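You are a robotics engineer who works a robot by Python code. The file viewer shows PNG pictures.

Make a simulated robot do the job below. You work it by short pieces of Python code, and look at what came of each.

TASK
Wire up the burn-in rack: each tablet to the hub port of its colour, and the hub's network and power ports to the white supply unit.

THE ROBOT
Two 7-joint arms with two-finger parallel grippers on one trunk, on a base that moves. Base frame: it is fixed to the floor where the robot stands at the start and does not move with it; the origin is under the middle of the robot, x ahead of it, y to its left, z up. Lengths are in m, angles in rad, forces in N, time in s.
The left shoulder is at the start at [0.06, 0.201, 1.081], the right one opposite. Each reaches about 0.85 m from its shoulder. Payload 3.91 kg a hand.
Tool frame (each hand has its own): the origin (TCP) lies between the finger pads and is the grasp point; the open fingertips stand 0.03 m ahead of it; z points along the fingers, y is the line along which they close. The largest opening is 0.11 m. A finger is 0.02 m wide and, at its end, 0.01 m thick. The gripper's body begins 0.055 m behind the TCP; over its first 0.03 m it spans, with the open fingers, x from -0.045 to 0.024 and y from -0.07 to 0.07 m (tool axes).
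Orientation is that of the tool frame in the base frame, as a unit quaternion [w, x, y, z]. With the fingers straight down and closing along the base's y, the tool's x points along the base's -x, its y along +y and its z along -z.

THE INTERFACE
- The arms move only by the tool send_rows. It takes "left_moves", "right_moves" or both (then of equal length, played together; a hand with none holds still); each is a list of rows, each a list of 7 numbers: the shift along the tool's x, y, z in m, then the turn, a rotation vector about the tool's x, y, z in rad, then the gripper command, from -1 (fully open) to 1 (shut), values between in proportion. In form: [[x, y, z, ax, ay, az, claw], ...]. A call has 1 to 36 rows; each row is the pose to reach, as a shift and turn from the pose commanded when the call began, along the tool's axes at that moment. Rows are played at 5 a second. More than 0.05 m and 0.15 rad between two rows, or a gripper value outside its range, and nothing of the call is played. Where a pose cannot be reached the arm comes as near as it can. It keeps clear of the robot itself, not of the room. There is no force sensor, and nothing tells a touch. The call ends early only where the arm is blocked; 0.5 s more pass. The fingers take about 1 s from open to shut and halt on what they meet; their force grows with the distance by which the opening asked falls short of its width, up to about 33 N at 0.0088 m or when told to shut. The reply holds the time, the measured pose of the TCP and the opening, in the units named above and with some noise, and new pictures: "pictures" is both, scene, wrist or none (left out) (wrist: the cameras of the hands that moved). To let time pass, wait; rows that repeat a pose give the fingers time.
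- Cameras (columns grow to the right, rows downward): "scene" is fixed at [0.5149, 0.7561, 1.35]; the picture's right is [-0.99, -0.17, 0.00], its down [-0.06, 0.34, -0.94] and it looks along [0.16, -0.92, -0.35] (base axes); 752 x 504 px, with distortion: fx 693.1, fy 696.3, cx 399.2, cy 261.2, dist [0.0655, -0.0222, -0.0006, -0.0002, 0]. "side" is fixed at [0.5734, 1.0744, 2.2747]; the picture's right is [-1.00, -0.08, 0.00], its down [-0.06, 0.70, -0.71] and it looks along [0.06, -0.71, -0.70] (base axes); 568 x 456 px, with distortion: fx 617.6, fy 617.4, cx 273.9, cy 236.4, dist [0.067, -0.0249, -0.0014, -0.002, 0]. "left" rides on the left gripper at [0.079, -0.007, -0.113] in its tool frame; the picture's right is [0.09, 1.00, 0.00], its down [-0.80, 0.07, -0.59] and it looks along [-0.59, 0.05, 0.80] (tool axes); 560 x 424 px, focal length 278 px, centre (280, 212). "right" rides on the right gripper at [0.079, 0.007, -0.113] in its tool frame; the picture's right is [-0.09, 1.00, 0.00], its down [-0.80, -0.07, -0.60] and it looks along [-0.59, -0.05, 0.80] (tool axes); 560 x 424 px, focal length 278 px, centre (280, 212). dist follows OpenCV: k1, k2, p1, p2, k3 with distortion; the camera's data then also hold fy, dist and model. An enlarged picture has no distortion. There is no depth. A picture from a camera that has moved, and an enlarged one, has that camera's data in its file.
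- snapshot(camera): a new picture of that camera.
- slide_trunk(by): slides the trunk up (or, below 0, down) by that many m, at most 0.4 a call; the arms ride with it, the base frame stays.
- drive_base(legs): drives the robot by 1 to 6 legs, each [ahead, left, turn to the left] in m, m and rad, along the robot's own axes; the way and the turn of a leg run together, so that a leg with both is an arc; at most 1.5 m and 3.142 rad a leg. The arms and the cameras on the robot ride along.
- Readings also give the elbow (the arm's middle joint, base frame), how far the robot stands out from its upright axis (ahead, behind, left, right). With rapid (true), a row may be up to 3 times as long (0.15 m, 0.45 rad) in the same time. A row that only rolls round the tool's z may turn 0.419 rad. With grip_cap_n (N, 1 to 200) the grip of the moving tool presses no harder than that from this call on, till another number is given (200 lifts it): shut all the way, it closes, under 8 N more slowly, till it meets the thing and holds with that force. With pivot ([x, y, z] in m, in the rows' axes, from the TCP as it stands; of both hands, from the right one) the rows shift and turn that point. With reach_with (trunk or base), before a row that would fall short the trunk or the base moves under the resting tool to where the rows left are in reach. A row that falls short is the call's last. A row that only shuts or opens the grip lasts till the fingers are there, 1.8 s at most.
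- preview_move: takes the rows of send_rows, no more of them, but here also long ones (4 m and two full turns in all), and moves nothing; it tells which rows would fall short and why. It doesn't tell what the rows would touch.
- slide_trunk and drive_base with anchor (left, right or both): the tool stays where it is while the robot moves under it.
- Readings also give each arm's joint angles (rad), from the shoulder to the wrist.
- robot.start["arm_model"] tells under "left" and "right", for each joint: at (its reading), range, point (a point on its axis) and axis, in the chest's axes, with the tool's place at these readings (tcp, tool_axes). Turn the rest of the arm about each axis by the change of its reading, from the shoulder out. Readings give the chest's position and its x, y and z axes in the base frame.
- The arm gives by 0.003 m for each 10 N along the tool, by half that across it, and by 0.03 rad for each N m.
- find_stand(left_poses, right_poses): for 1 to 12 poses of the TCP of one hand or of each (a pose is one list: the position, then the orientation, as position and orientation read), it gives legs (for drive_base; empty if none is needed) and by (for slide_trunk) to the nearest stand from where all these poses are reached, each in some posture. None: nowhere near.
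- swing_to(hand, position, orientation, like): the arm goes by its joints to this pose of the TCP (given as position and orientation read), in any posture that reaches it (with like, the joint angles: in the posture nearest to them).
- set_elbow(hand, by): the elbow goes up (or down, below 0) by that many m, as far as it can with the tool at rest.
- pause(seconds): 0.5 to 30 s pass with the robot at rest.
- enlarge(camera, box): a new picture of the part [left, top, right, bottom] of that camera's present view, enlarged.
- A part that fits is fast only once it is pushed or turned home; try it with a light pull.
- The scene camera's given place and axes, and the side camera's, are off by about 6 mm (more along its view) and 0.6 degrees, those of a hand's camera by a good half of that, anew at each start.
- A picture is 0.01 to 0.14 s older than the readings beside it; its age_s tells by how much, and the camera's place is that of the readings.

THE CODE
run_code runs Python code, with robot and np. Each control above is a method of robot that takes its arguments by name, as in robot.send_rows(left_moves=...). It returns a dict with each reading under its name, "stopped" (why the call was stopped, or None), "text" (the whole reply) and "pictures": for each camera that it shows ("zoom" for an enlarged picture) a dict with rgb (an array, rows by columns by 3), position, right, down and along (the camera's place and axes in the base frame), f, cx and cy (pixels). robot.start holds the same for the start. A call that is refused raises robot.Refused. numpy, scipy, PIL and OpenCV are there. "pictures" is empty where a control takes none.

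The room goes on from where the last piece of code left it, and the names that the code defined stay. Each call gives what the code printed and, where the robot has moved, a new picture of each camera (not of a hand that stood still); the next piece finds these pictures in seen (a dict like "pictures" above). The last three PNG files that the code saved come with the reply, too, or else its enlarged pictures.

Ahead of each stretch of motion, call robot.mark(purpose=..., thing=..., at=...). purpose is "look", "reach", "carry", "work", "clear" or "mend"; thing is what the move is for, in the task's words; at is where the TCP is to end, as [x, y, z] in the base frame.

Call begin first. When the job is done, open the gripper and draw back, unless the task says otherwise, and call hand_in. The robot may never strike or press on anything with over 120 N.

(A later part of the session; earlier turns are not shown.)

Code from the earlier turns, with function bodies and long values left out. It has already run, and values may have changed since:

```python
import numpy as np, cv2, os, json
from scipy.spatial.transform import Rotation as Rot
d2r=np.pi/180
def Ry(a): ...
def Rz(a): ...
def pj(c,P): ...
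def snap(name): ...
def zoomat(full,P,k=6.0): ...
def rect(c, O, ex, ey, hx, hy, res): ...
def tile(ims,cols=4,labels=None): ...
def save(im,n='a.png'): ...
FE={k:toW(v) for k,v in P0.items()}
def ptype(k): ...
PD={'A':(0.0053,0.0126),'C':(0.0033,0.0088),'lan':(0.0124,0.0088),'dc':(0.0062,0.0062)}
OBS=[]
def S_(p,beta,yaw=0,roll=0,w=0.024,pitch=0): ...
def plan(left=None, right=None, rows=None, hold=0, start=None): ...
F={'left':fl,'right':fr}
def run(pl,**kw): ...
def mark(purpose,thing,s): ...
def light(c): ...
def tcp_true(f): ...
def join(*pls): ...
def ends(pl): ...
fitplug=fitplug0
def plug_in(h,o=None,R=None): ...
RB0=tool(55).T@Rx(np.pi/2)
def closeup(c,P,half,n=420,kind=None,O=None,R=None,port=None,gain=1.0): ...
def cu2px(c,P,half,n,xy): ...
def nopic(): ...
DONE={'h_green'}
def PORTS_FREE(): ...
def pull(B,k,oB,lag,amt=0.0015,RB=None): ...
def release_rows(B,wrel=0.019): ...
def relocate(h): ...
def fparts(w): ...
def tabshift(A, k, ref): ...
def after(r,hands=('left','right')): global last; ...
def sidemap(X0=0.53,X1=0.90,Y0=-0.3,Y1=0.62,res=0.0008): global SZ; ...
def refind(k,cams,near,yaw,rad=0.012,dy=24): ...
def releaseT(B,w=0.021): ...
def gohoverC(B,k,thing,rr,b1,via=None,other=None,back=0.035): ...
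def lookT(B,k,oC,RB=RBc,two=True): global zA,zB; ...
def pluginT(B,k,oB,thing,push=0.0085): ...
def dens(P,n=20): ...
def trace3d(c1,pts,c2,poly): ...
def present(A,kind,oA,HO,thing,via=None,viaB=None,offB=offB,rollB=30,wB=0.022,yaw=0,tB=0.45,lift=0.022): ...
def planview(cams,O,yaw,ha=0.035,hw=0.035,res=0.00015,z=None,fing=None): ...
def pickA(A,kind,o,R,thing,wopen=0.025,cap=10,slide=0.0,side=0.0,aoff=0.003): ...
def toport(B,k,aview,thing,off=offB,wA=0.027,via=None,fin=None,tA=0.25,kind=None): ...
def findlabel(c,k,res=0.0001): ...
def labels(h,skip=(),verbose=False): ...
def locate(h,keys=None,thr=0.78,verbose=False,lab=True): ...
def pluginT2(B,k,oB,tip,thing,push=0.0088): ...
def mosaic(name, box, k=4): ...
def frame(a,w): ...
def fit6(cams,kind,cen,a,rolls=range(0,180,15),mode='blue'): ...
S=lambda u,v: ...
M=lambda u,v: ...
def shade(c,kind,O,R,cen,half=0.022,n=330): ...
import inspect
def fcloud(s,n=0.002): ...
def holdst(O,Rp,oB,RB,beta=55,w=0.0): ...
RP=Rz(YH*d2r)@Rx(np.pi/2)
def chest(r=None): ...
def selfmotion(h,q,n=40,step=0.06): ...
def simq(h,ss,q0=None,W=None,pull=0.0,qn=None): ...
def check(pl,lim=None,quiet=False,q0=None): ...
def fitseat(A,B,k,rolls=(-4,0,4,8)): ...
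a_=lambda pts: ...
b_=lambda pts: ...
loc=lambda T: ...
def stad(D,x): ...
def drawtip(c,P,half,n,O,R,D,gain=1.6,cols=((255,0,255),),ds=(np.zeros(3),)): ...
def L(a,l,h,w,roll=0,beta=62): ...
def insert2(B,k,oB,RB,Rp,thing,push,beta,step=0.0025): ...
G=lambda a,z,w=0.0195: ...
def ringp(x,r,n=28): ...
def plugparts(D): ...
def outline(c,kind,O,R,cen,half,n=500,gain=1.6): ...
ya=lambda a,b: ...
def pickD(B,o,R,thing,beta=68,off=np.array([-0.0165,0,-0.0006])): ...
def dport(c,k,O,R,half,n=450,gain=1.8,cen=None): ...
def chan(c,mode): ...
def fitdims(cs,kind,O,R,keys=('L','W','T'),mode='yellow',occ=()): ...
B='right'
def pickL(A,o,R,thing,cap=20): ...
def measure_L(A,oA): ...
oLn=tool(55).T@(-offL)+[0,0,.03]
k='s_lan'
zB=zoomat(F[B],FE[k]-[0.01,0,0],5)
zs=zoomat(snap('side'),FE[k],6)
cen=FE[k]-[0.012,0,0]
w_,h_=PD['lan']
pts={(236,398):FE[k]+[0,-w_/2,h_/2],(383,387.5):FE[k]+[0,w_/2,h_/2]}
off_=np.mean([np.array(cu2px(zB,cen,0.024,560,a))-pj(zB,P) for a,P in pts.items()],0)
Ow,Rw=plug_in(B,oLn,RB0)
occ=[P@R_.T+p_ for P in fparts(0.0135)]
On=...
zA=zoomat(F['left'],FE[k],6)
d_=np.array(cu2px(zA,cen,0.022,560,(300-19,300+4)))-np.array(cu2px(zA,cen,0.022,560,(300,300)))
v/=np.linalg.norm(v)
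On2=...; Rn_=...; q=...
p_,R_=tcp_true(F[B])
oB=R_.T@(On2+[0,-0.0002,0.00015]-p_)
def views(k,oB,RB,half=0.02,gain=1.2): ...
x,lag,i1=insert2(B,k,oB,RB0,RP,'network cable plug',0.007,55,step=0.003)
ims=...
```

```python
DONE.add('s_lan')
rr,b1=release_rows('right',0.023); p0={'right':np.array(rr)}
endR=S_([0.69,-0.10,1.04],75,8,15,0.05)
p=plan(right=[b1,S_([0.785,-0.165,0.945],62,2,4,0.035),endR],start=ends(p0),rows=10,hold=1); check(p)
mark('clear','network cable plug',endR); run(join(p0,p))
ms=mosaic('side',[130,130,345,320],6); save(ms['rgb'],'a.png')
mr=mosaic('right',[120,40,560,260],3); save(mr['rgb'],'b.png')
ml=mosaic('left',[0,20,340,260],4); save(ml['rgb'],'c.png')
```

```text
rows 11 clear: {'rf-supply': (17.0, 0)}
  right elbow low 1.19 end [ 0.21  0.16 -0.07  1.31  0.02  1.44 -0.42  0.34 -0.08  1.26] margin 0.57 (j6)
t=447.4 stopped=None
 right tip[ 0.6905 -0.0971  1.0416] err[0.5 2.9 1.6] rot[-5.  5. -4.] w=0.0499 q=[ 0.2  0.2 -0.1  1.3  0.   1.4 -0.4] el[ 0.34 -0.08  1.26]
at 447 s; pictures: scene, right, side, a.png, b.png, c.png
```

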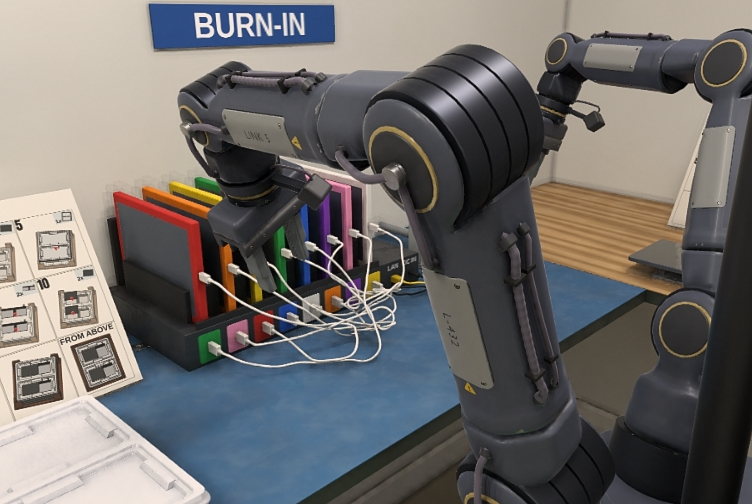

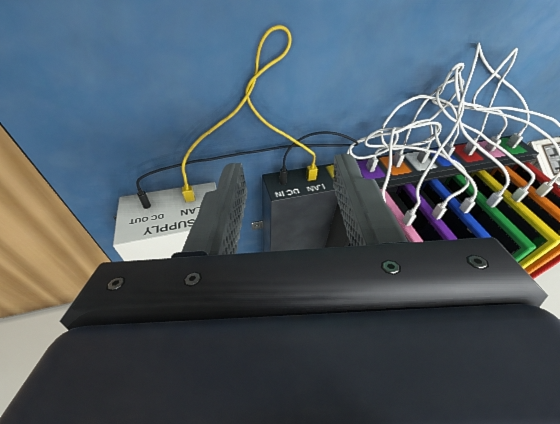

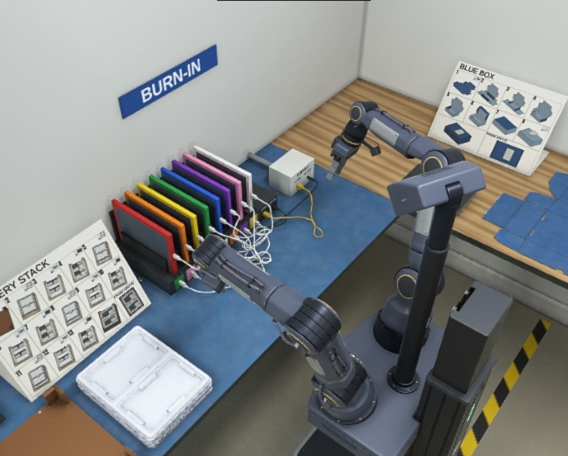

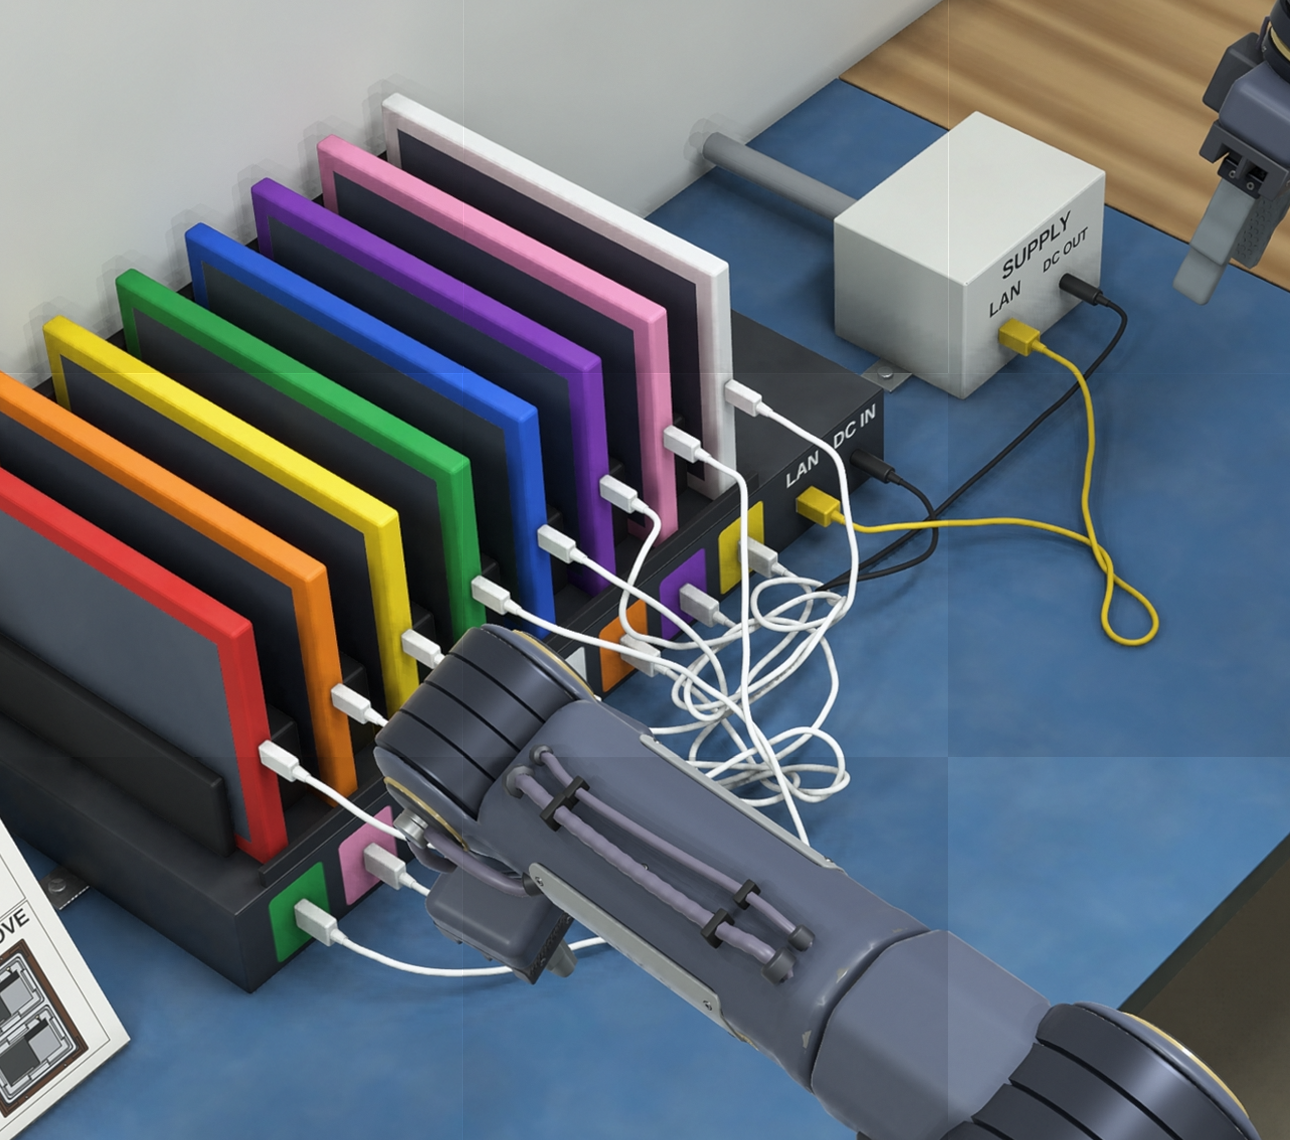

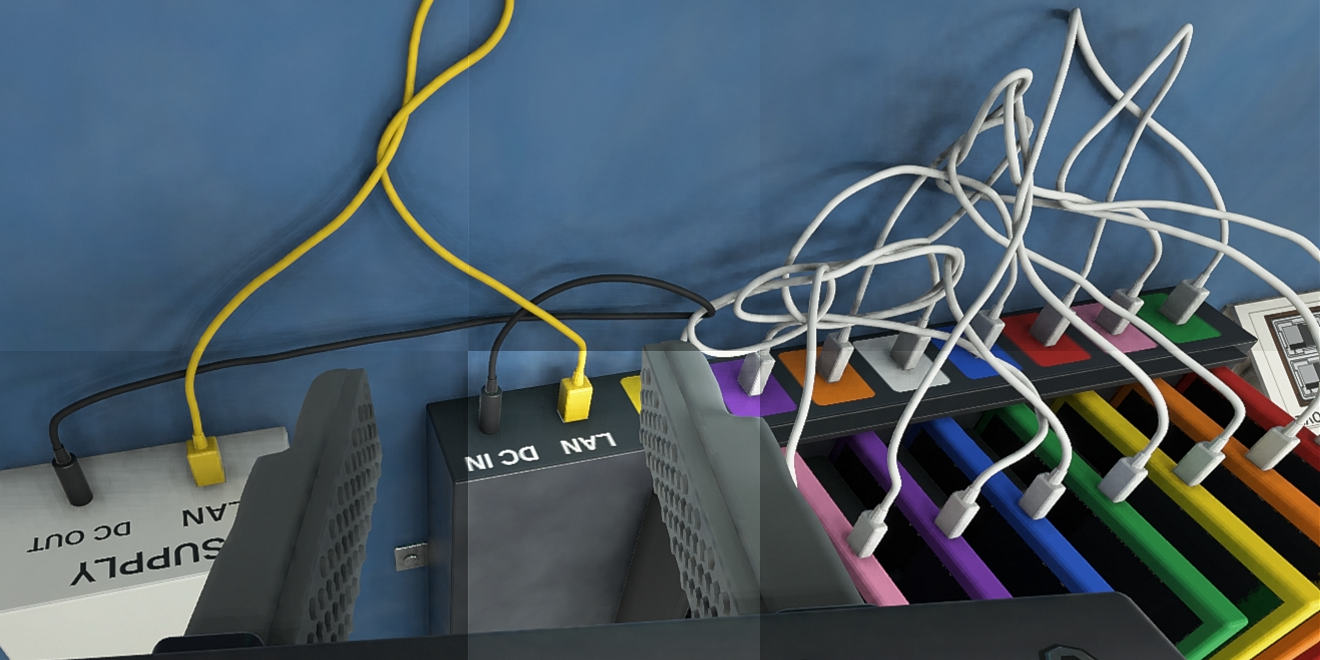

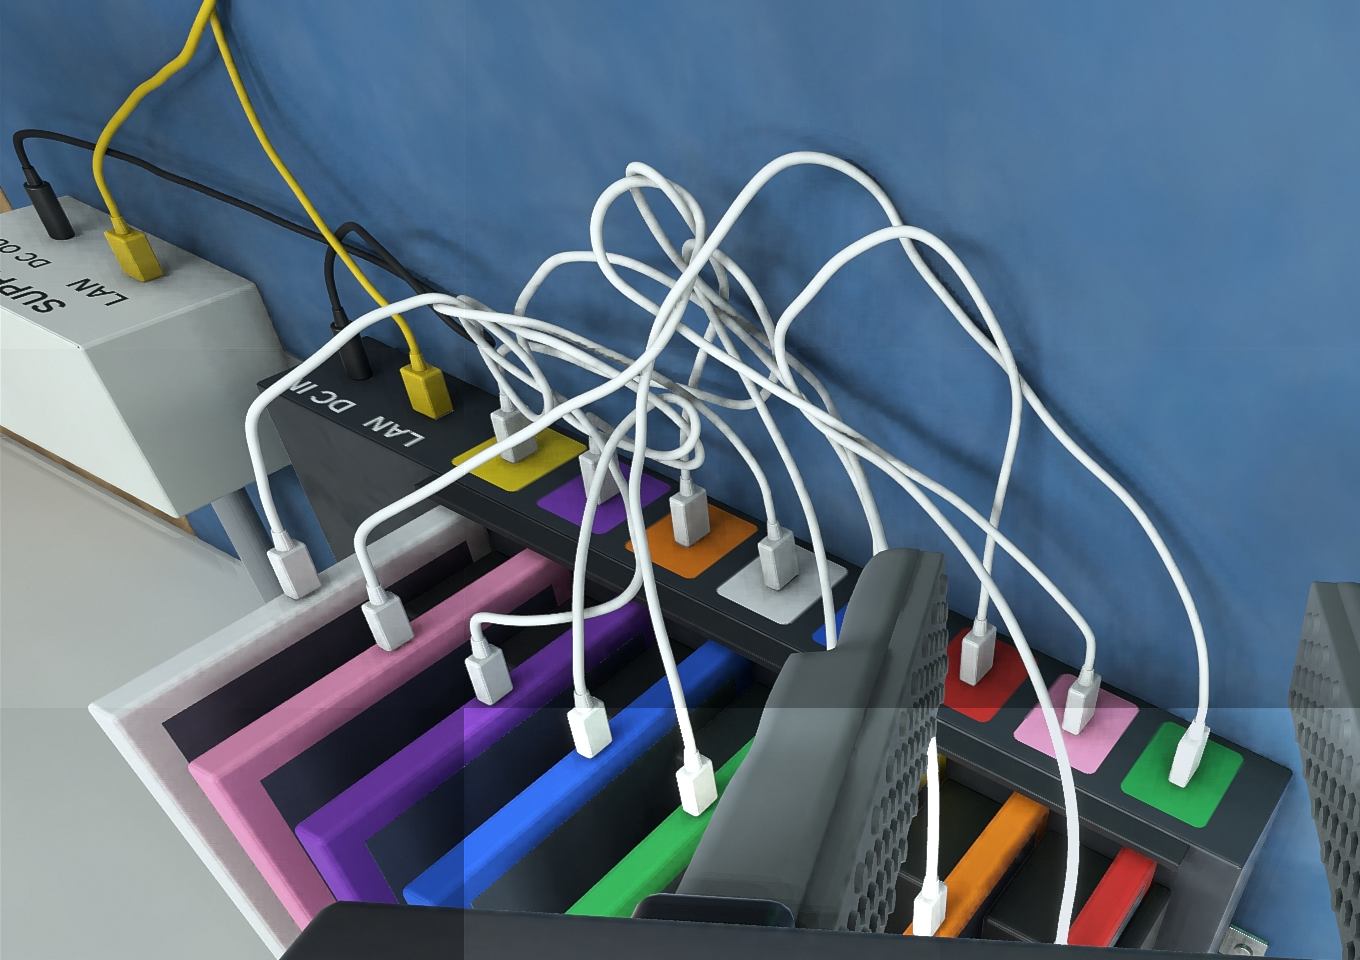

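```python
locate('left',PORTS_FREE()); sd=snap('side'); sc=snap('scene')
TK=['t_red','t_orange','t_yellow','t_green','t_blue','t_purple','t_pink','t_white']; HK=['h_green','h_pink','h_red','h_blue','h_white','h_orange','h_purple','h_yellow']
cu=lambda f,k,n=230,g=1.15:closeup(zoomat(f,FE[k],6),FE[k]-[0.007,0,0],0.019,n,gain=g)
save(tile([cu(sc,k_) for k_ in TK]+[cu(F['left'],k_) for k_ in TK]+[cu(F['right'],k_) for k_ in TK],8,TK*3),'a.png')
save(tile([cu(sc,k_) for k_ in HK]+[cu(F['left'],k_) for k_ in HK]+[cu(F['right'],k_) for k_ in HK],8,HK*3),'b.png')
EK=['h_lan','h_dc','s_lan','s_dc']
st=robot.start['pictures']
save(tile([tile([cu(F['left'],k_,280,1.5) for k_ in EK]+[cu(F['right'],k_,280,1.5) for k_ in EK],4,EK*2),tile([st['side']['rgb'],sd['rgb']],2)],1),'c.png')
```

```text
locate left 7 ports; corr [-0.07  0.74  1.27  0.71 -0.46 -0.8 ] sd [0.51 0.44 0.53] res 0.9
at 447 s; pictures: a.png, b.png, c.png
```

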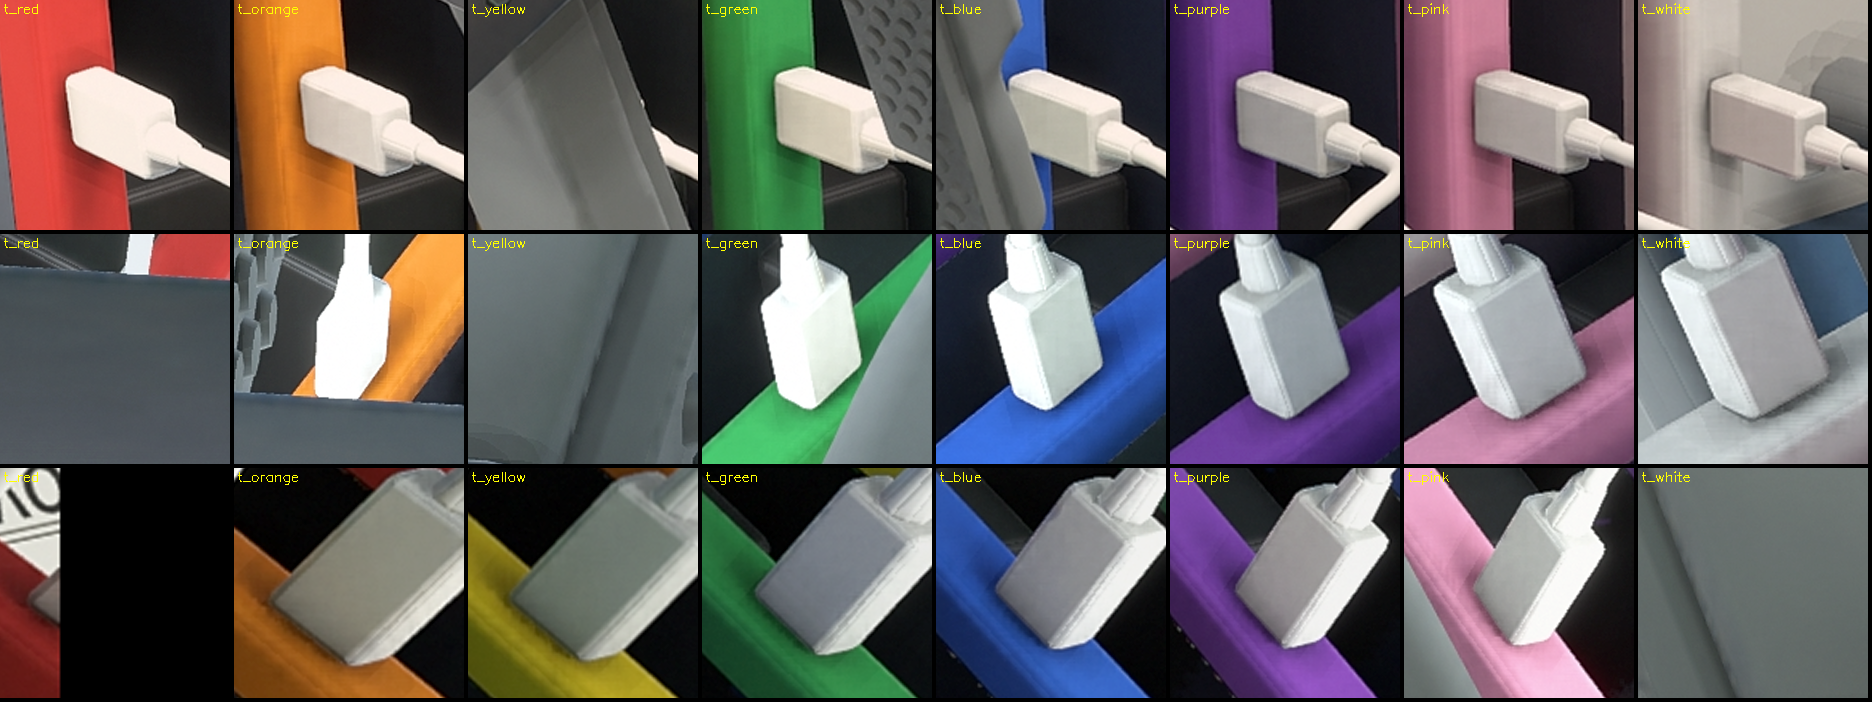

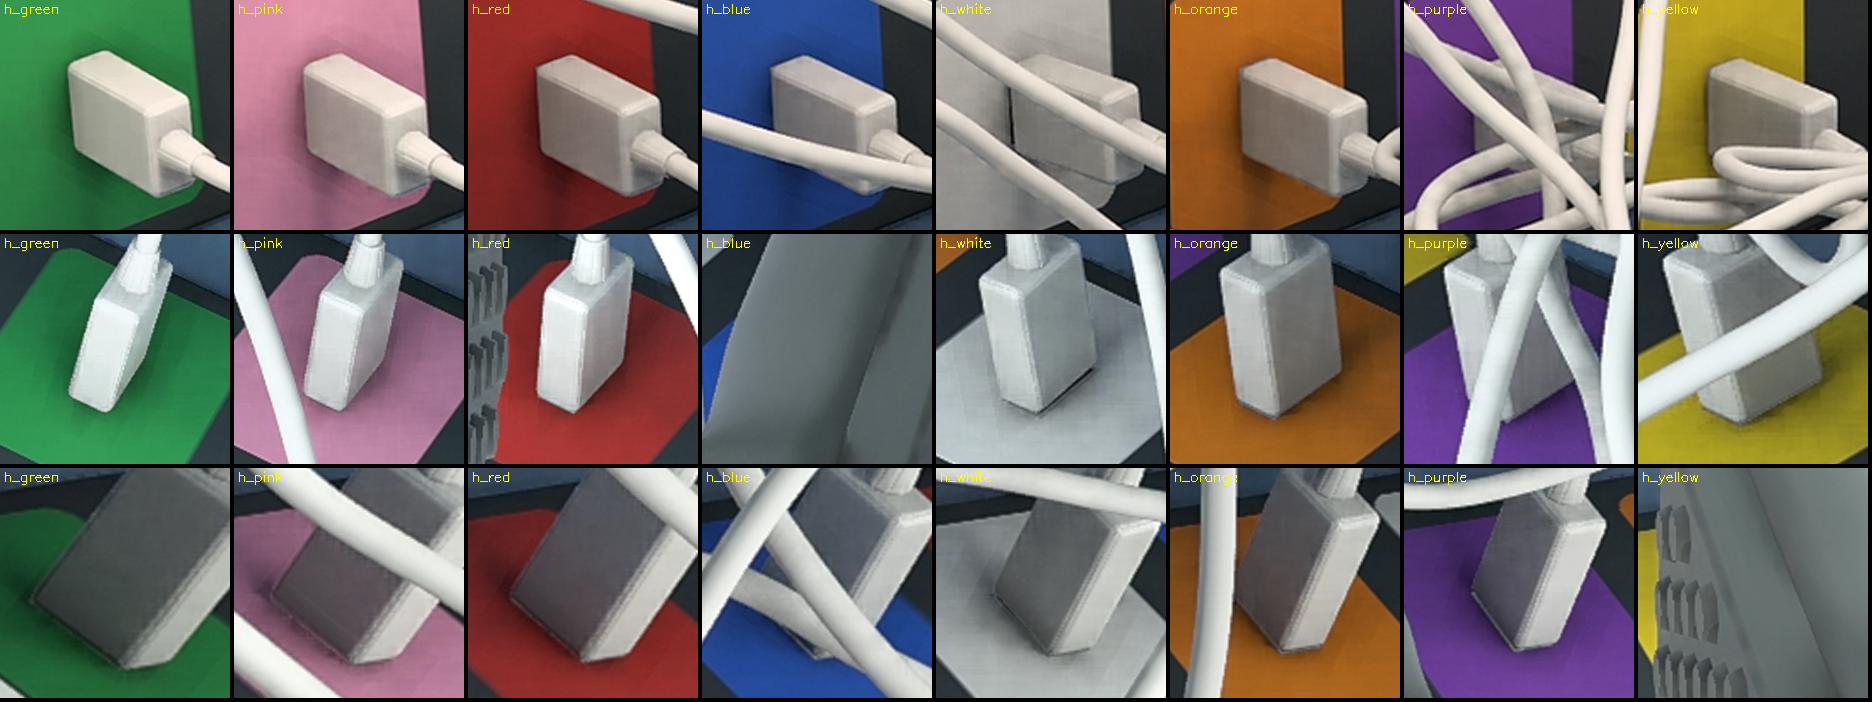

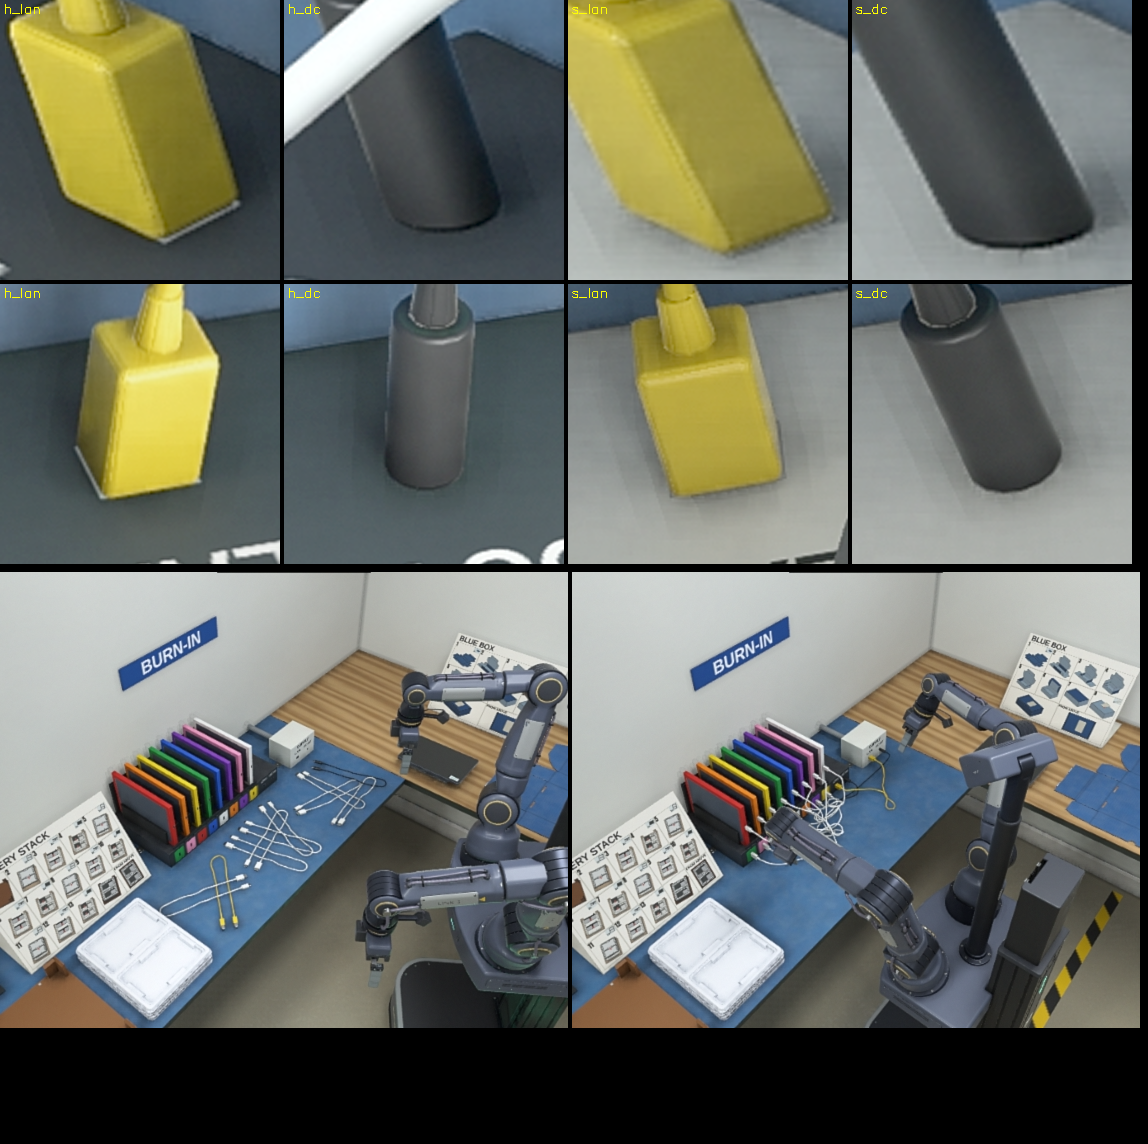

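```python
locate('right',PORTS_FREE()); labels('right',[],False); labels('left',[],False); relocate('right'); relocate('left')
ims=[]
for k_ in HK:
    cs=[zoomat(f,FE[k_],6) for f in (F['left'],F['right'],sc)]
    use=[c_ for c_,nm in zip(cs,('l','r','s')) if (k_,nm) not in (('h_blue','l'),('h_yellow','r'),('h_purple','s'),('h_purple','l'))]
    a,b,q=fitplug(use,'A',FE[k_].copy(),RP,free=range(6),mode='rgb',rngs=(.0012,.0007,.0004),prior=np.array([.002,.001,.001,.1,.1,.1]))
    print(k_,q,np.round((a-FE[k_])*1e3,2),np.round(np.degrees(Rot.from_matrix(b@RP.T).as_rotvec()),1))
    if k_ in('h_white','h_orange'): ims+=[outline(c_,'A',FE[k_],RP,FE[k_]-[0.008,0,0],0.02,520,1.0) for c_ in cs]
save(tile(ims,3),'a.png')
save(tile([closeup(zoomat(f,FE[k_],6),FE[k_]-[0.003,0,0],0.012,520) for k_ in ('h_white','h_orange') for f in (F['left'],F['right'],sc)],3),'b.png')
```

```text
locate right 5 ports; corr [ 0.3   0.03 -0.46 -0.54  0.06 -0.2 ] sd [0.6  0.55 0.6 ] res 0.8
h_green (129, 0.37) [0.   0.18 0.33] [1.2 0.  0.8]
h_pink (149, 0.4) [-0.49  0.35  0.3 ] [1.4 0.4 0.6]
h_red (160, 0.54) [-0.03  0.29  0.22] [ 1.2 -0.3  0.4]
h_blue (95, 0.3) [-0.39  0.55  0.11] [-0.9  0.1  0.7]
h_white (87, 0.46) [-0.19  0.19  0.32] [-0.4  0.4 -0.8]
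h_orange (167, 0.48) [-0.25  0.2   0.03] [-0.3 -1.  -0.6]
h_purple (60, 0.31) [0.23 0.08 0.27] [-1.2 -1.9 -4.4]
h_yellow (85, 0.49) [ 0.27 -0.1  -0.24] [ 0.  -0.5  0.3]
at 447 s; pictures: a.png, b.png
```

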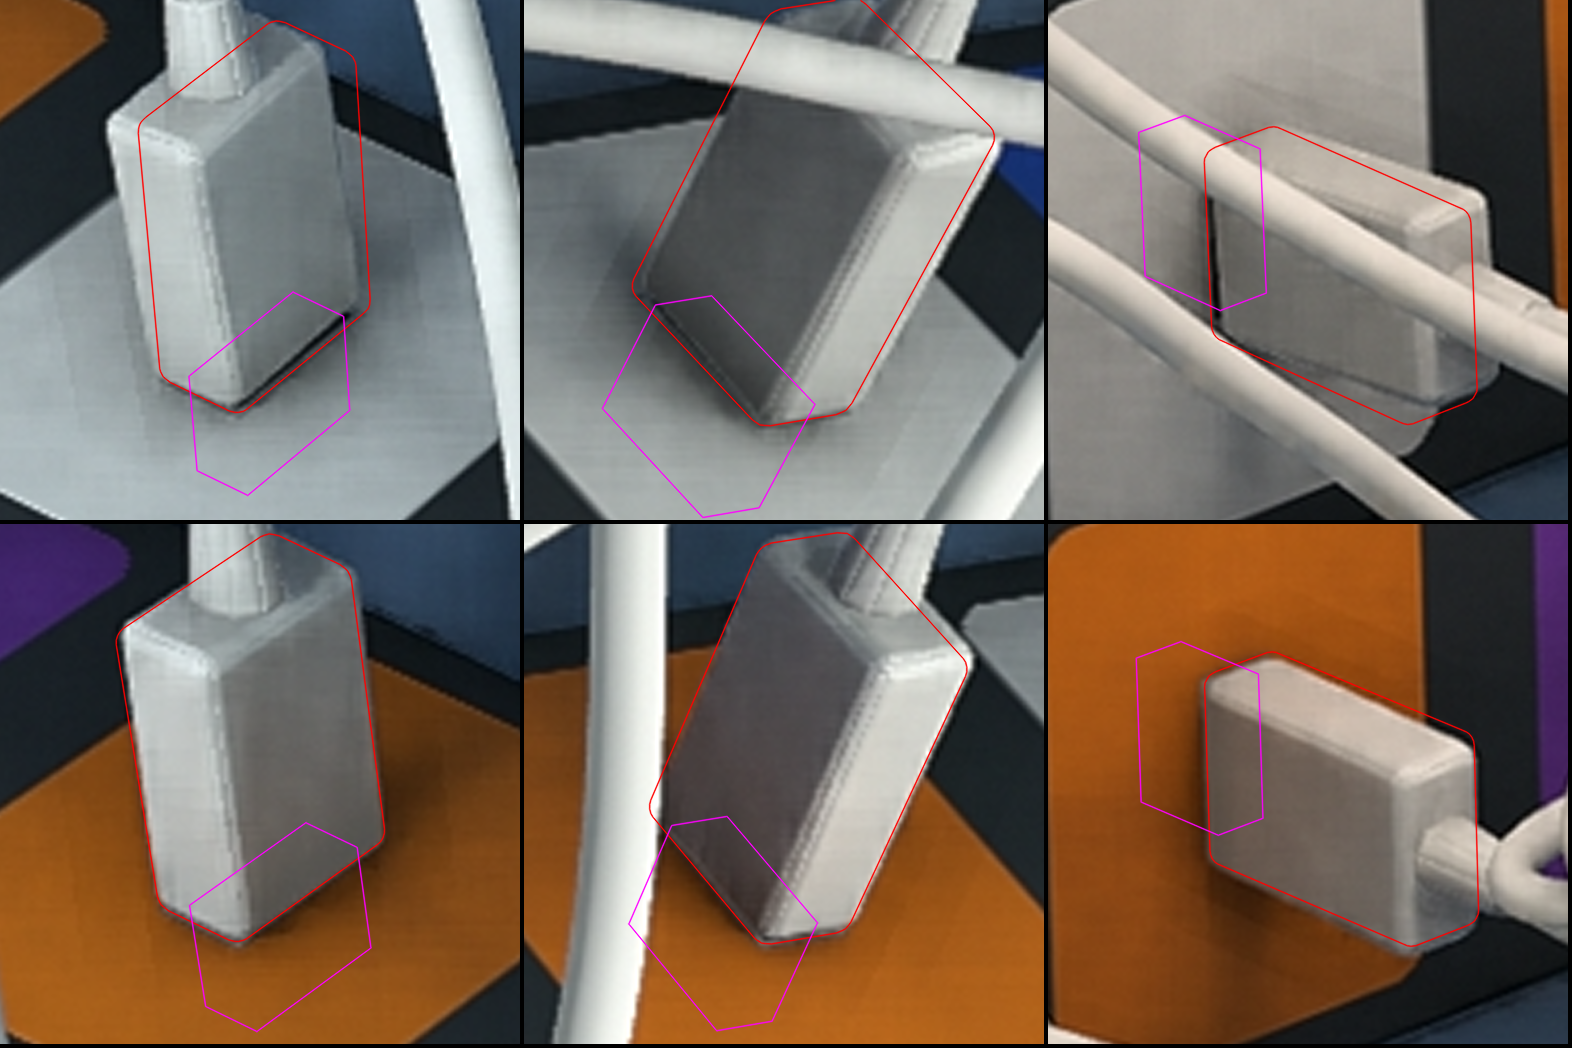

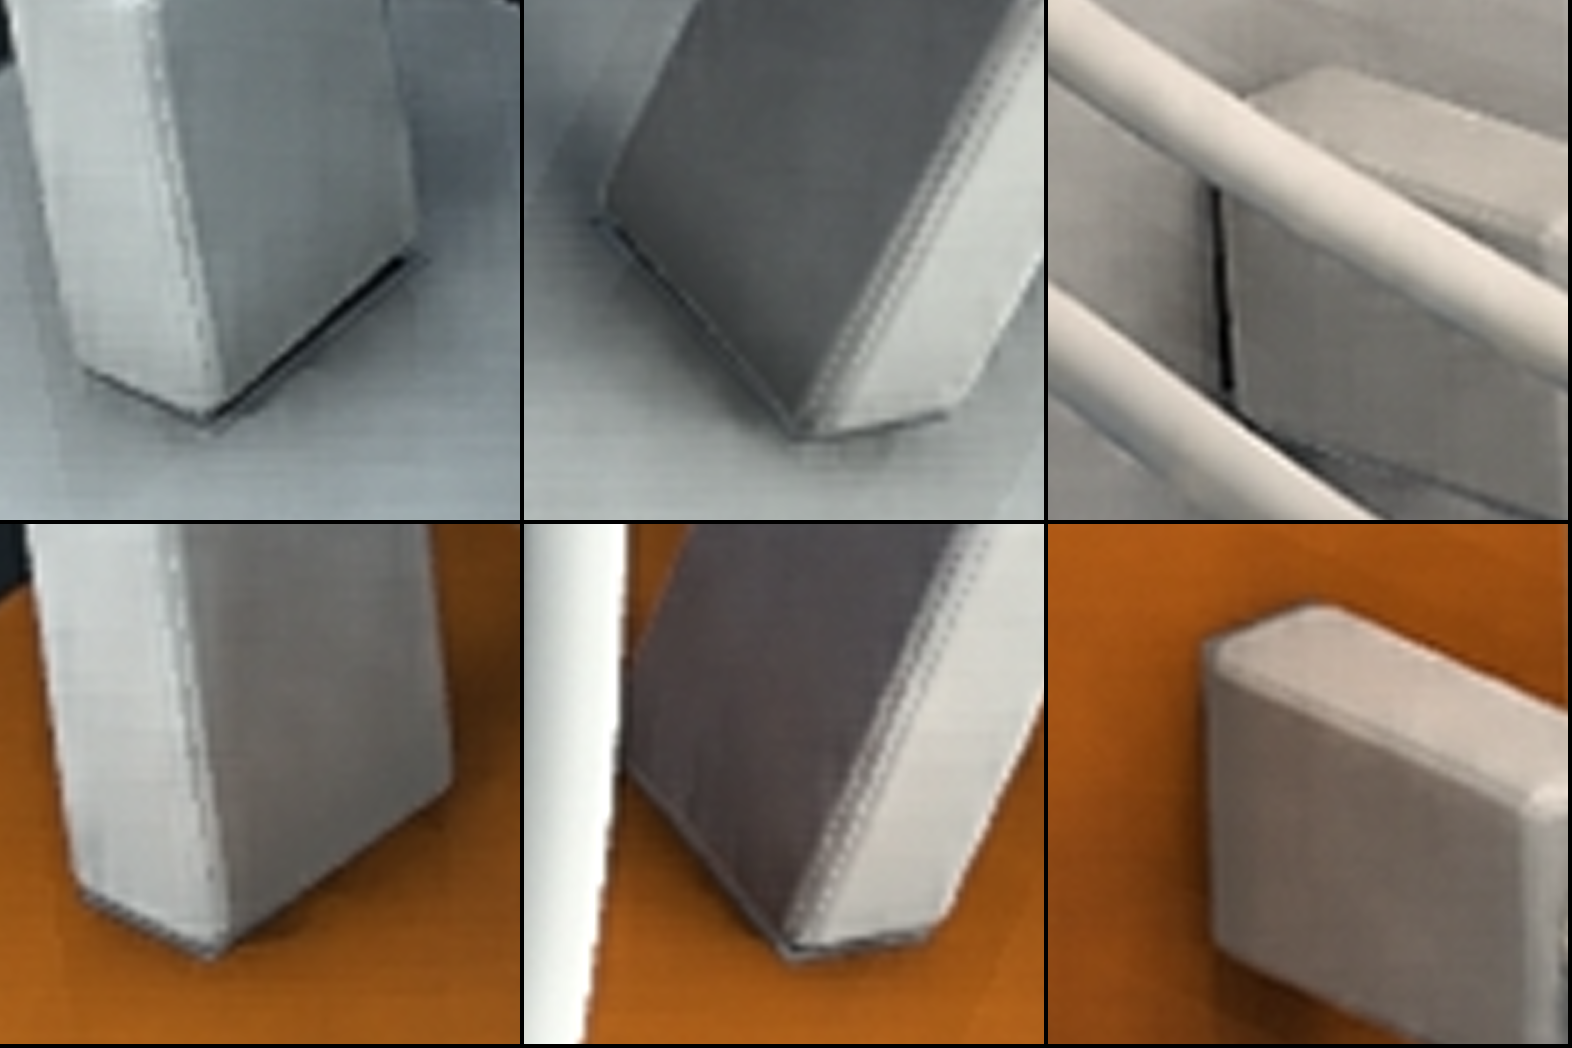

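```python
def bestfit(cs,kind,k_,starts,mode='rgb'):
    bs=None
    for dx,pt,yw_ in starts:
        a,b,q=fitplug(cs,kind,FE[k_]+[dx,0,0],Rz(yw_*d2r)@Ry(pt*d2r)@RP,free=range(6),mode=mode,rngs=(.0009,.0005),prior=np.array([.002,.001,.001,.1,.1,.1]))
        if bs is None or q[0]/(q[1]+.3)>bs[2][0]/(bs[2][1]+.3): bs=(a,b,q)
    a,b,q=bs; print(k_,q,np.round((a-FE[k_])*1e3,2),'roll,pitch,yaw',np.round(np.degrees(Rot.from_matrix(b@RP.T).as_rotvec()),1)); return a,b
ims=[]
for k_,fs,st_ in (('h_white',(F['left'],F['right'],sc),[(-0.0008,5,3),(-0.0008,4,0),(-0.0005,6,4)]),('h_purple',(F['right'],F['left']),[(0,0,0),(-0.0005,3,-3),(-0.0005,-3,-4),(-0.0005,3,3)]),('t_white',(F['left'],sc,sd),[(0,0,0),(0.001,0,0),(-0.001,2,2)])):
    cs=[zoomat(f,FE[k_],6) for f in fs]; a,b=bestfit(cs,ptype(k_),k_,st_); ims+=[outline(c_,ptype(k_),a,b,FE[k_]-[0.008,0,0],0.02,420,1.0) for c_ in cs]
save(tile(ims,4),'a.png')
for k_ in TK: 
    print(k_,'tablet moved %.1f'%(tabshift.__call__ and 0),end=' ') if False else None
save(tile([closeup(zoomat(f,FE[k_],6),FE[k_]-[0.002,0,0],0.011,420) for f in (F['left'],sc) for k_ in ('t_white','t_pink','t_purple','t_blue')],4),'b.png')
```

```text
h_white (131, 0.39) [-1.25  0.19  0.38] roll,pitch,yaw [0.3 3.8 3.5]
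h_purple (90, 0.22) [-0.42  0.27  0.26] roll,pitch,yaw [-1.   0.1 -2. ]
t_white (83, 0.3) [-0.12  0.39 -0.06] roll,pitch,yaw [-4.3 -0.6 -2.9]
at 447 s; pictures: a.png, b.png
```

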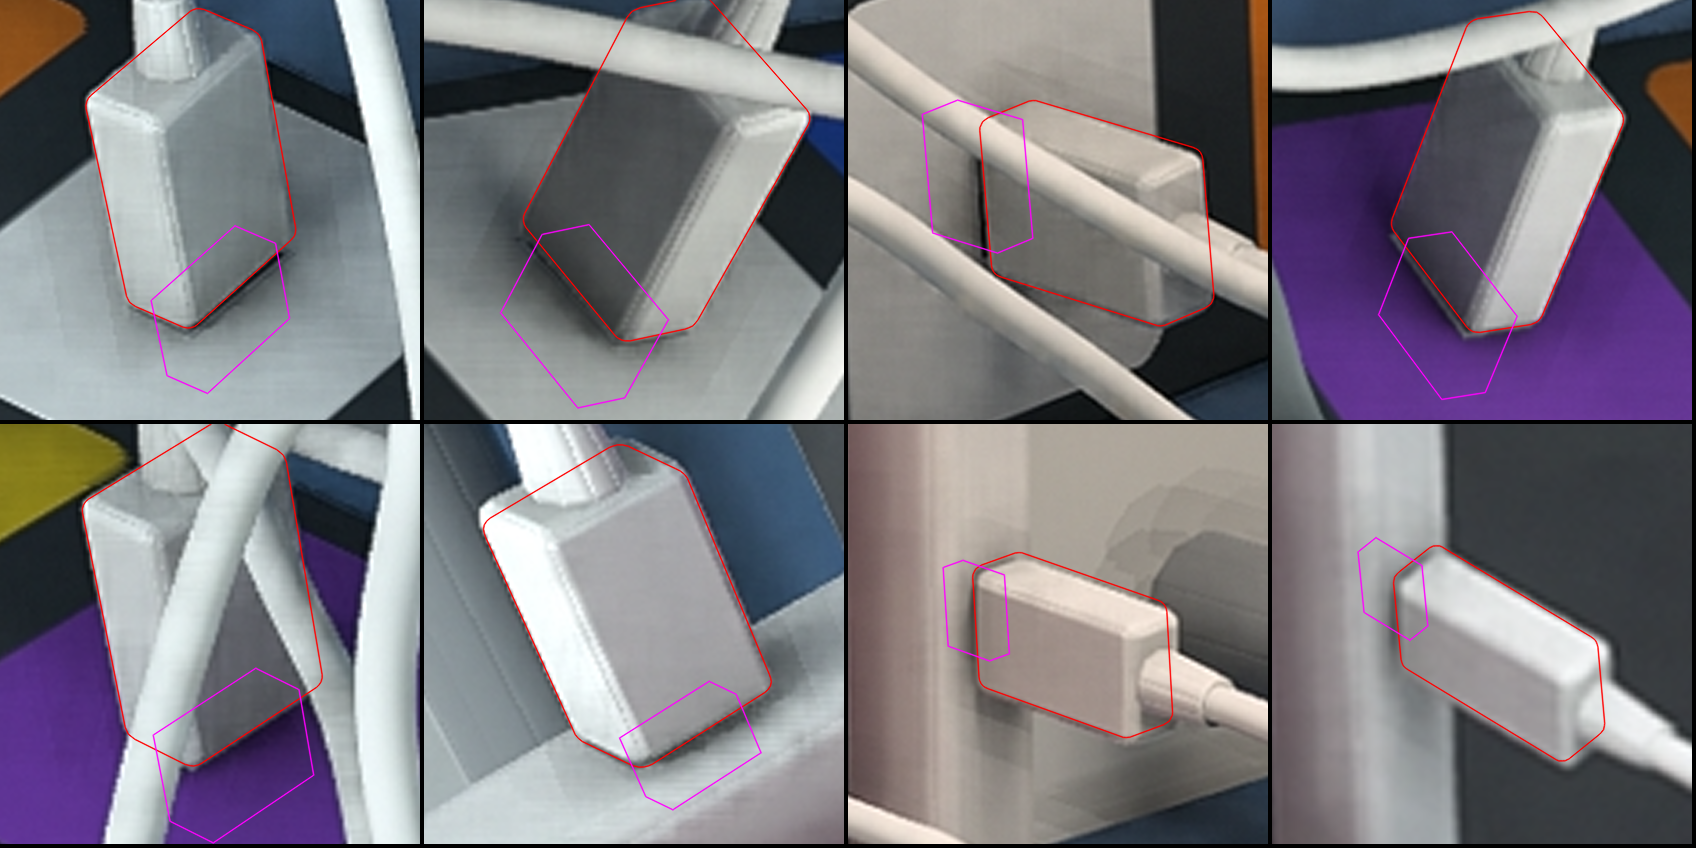

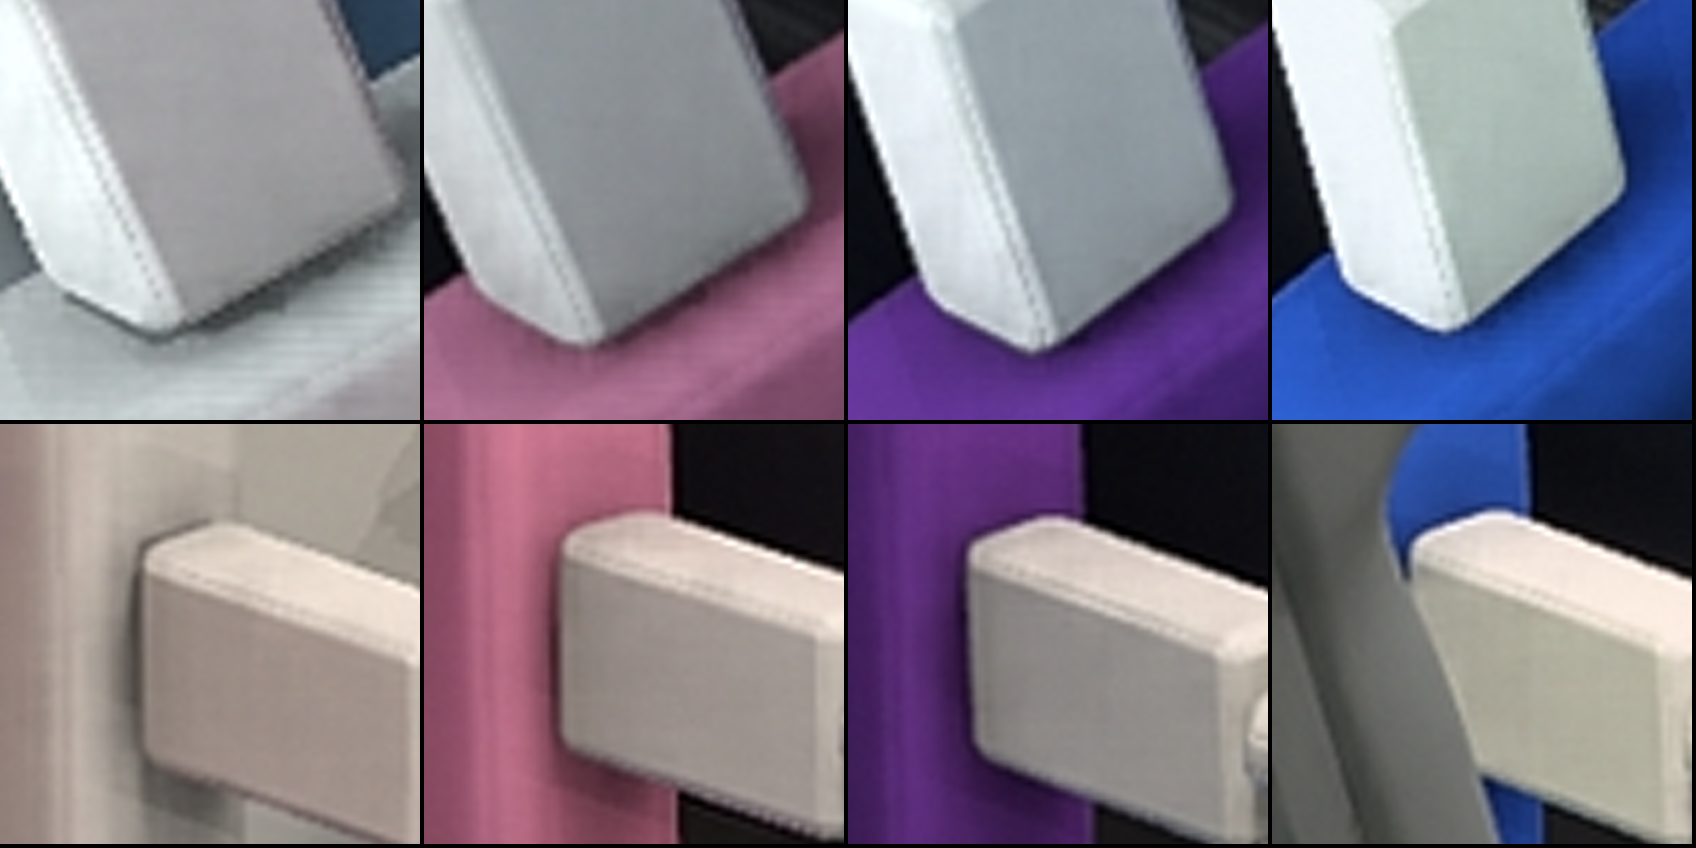

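```python
# side-on rectified strips: the plane of the plug's left face, and of the tablet's left face
ims=[]
for k_ in TK:
    for f in (sc,F['left']):
        z=zoomat(f,FE[k_],6); P=FE[k_]+[-0.008,0.0033,0]
        im=np.ascontiguousarray(rect(z,P,[-1,0,0],[0,0,-1],0.02,0.011,0.0001)); 
        for xx in (0,-0.0217): u=int(round(200-(xx+0.008)/0.0001)); cv2.line(im,(u,0),(u,30),(255,0,0),1); cv2.line(im,(u,190),(u,220),(255,0,0),1)
        for zz in (0.00625,-0.00625): v_=int(110-zz/0.0001); cv2.line(im,(0,v_),(40,v_),(0,255,0),1); cv2.line(im,(360,v_),(400,v_),(0,255,0),1)
        ims.append(im)
save(tile(ims[6:],4,[k_ for k_ in TK[3:] for _ in (0,1)]),'a.png')
# the tablets' own shifts since the start, from the scene and side cameras' first pictures
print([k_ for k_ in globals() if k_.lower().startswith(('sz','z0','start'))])
ims=[]
for k_ in TK[3:]:
    z=zoomat(sd,FE[k_]+[0,0,0.07],6); P=FE[k_]+[0,0,0.0794]
    im=np.ascontiguousarray(rect(z,P,[0,-1,0],[-1,0,0],0.012,0.012,0.0001)); cv2.line(im,(0,120),(240,120),(255,0,0),1); cv2.line(im,(120,0),(120,240),(255,0,0),1); ims.append(im)
save(tile(ims,5,TK[3:]),'b.png')
```

```text
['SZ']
at 447 s; pictures: a.png, b.png
```

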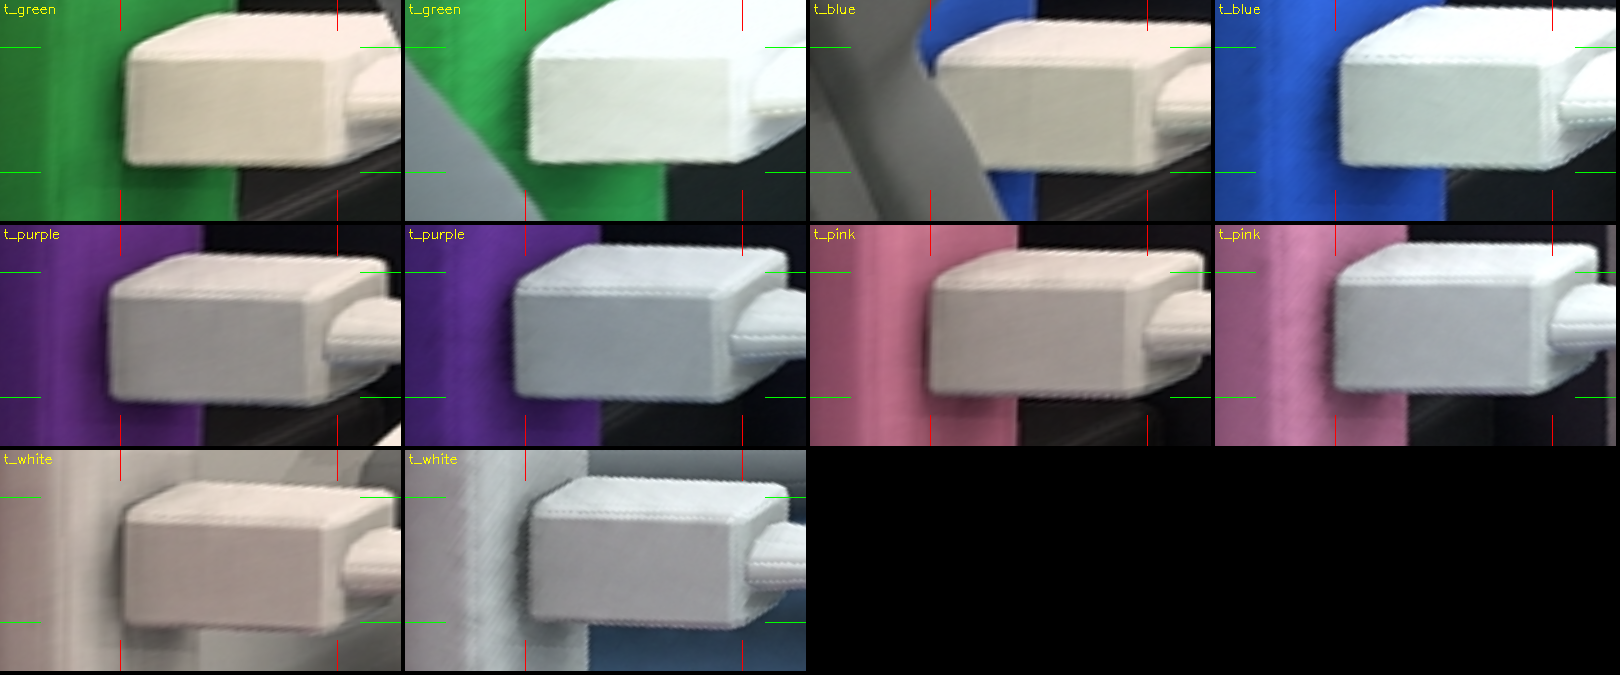

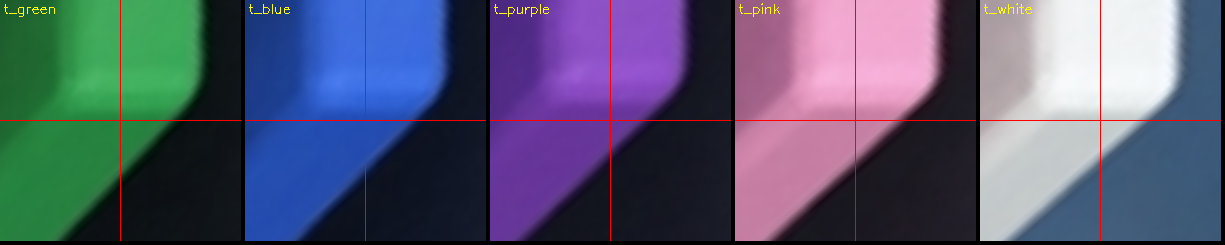

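```python
fs=snap('scene'); fd=snap('side'); fl=snap('left'); fr=snap('right')
P=FE['h_white']
print(P, pj(fs,P),pj(fd,P),pj(fl,P),pj(fr,P))
u,v=pj(fs,P-[0.07,0,-0.04])
MS=mosaic('scene',[int(u-130),int(v-100),int(u+130),int(v+80)],6); save(MS['rgb'],'a.png')
u,v=pj(fd,P-[0.07,0,-0.04])
MD=mosaic('side',[int(u-110),int(v-90),int(u+110),int(v+90)],6); save(MD['rgb'],'b.png')
ML=mosaic('left',[0,0,560,424],3); save(ML['rgb'],'c.png')
```

```text
[0.8871 0.2157 0.8499] [311.359  307.9405] [223.8005 245.8424] [195.9759 165.1799] [420.0483 160.6454]
at 447 s; pictures: a.png, b.png, c.png
```

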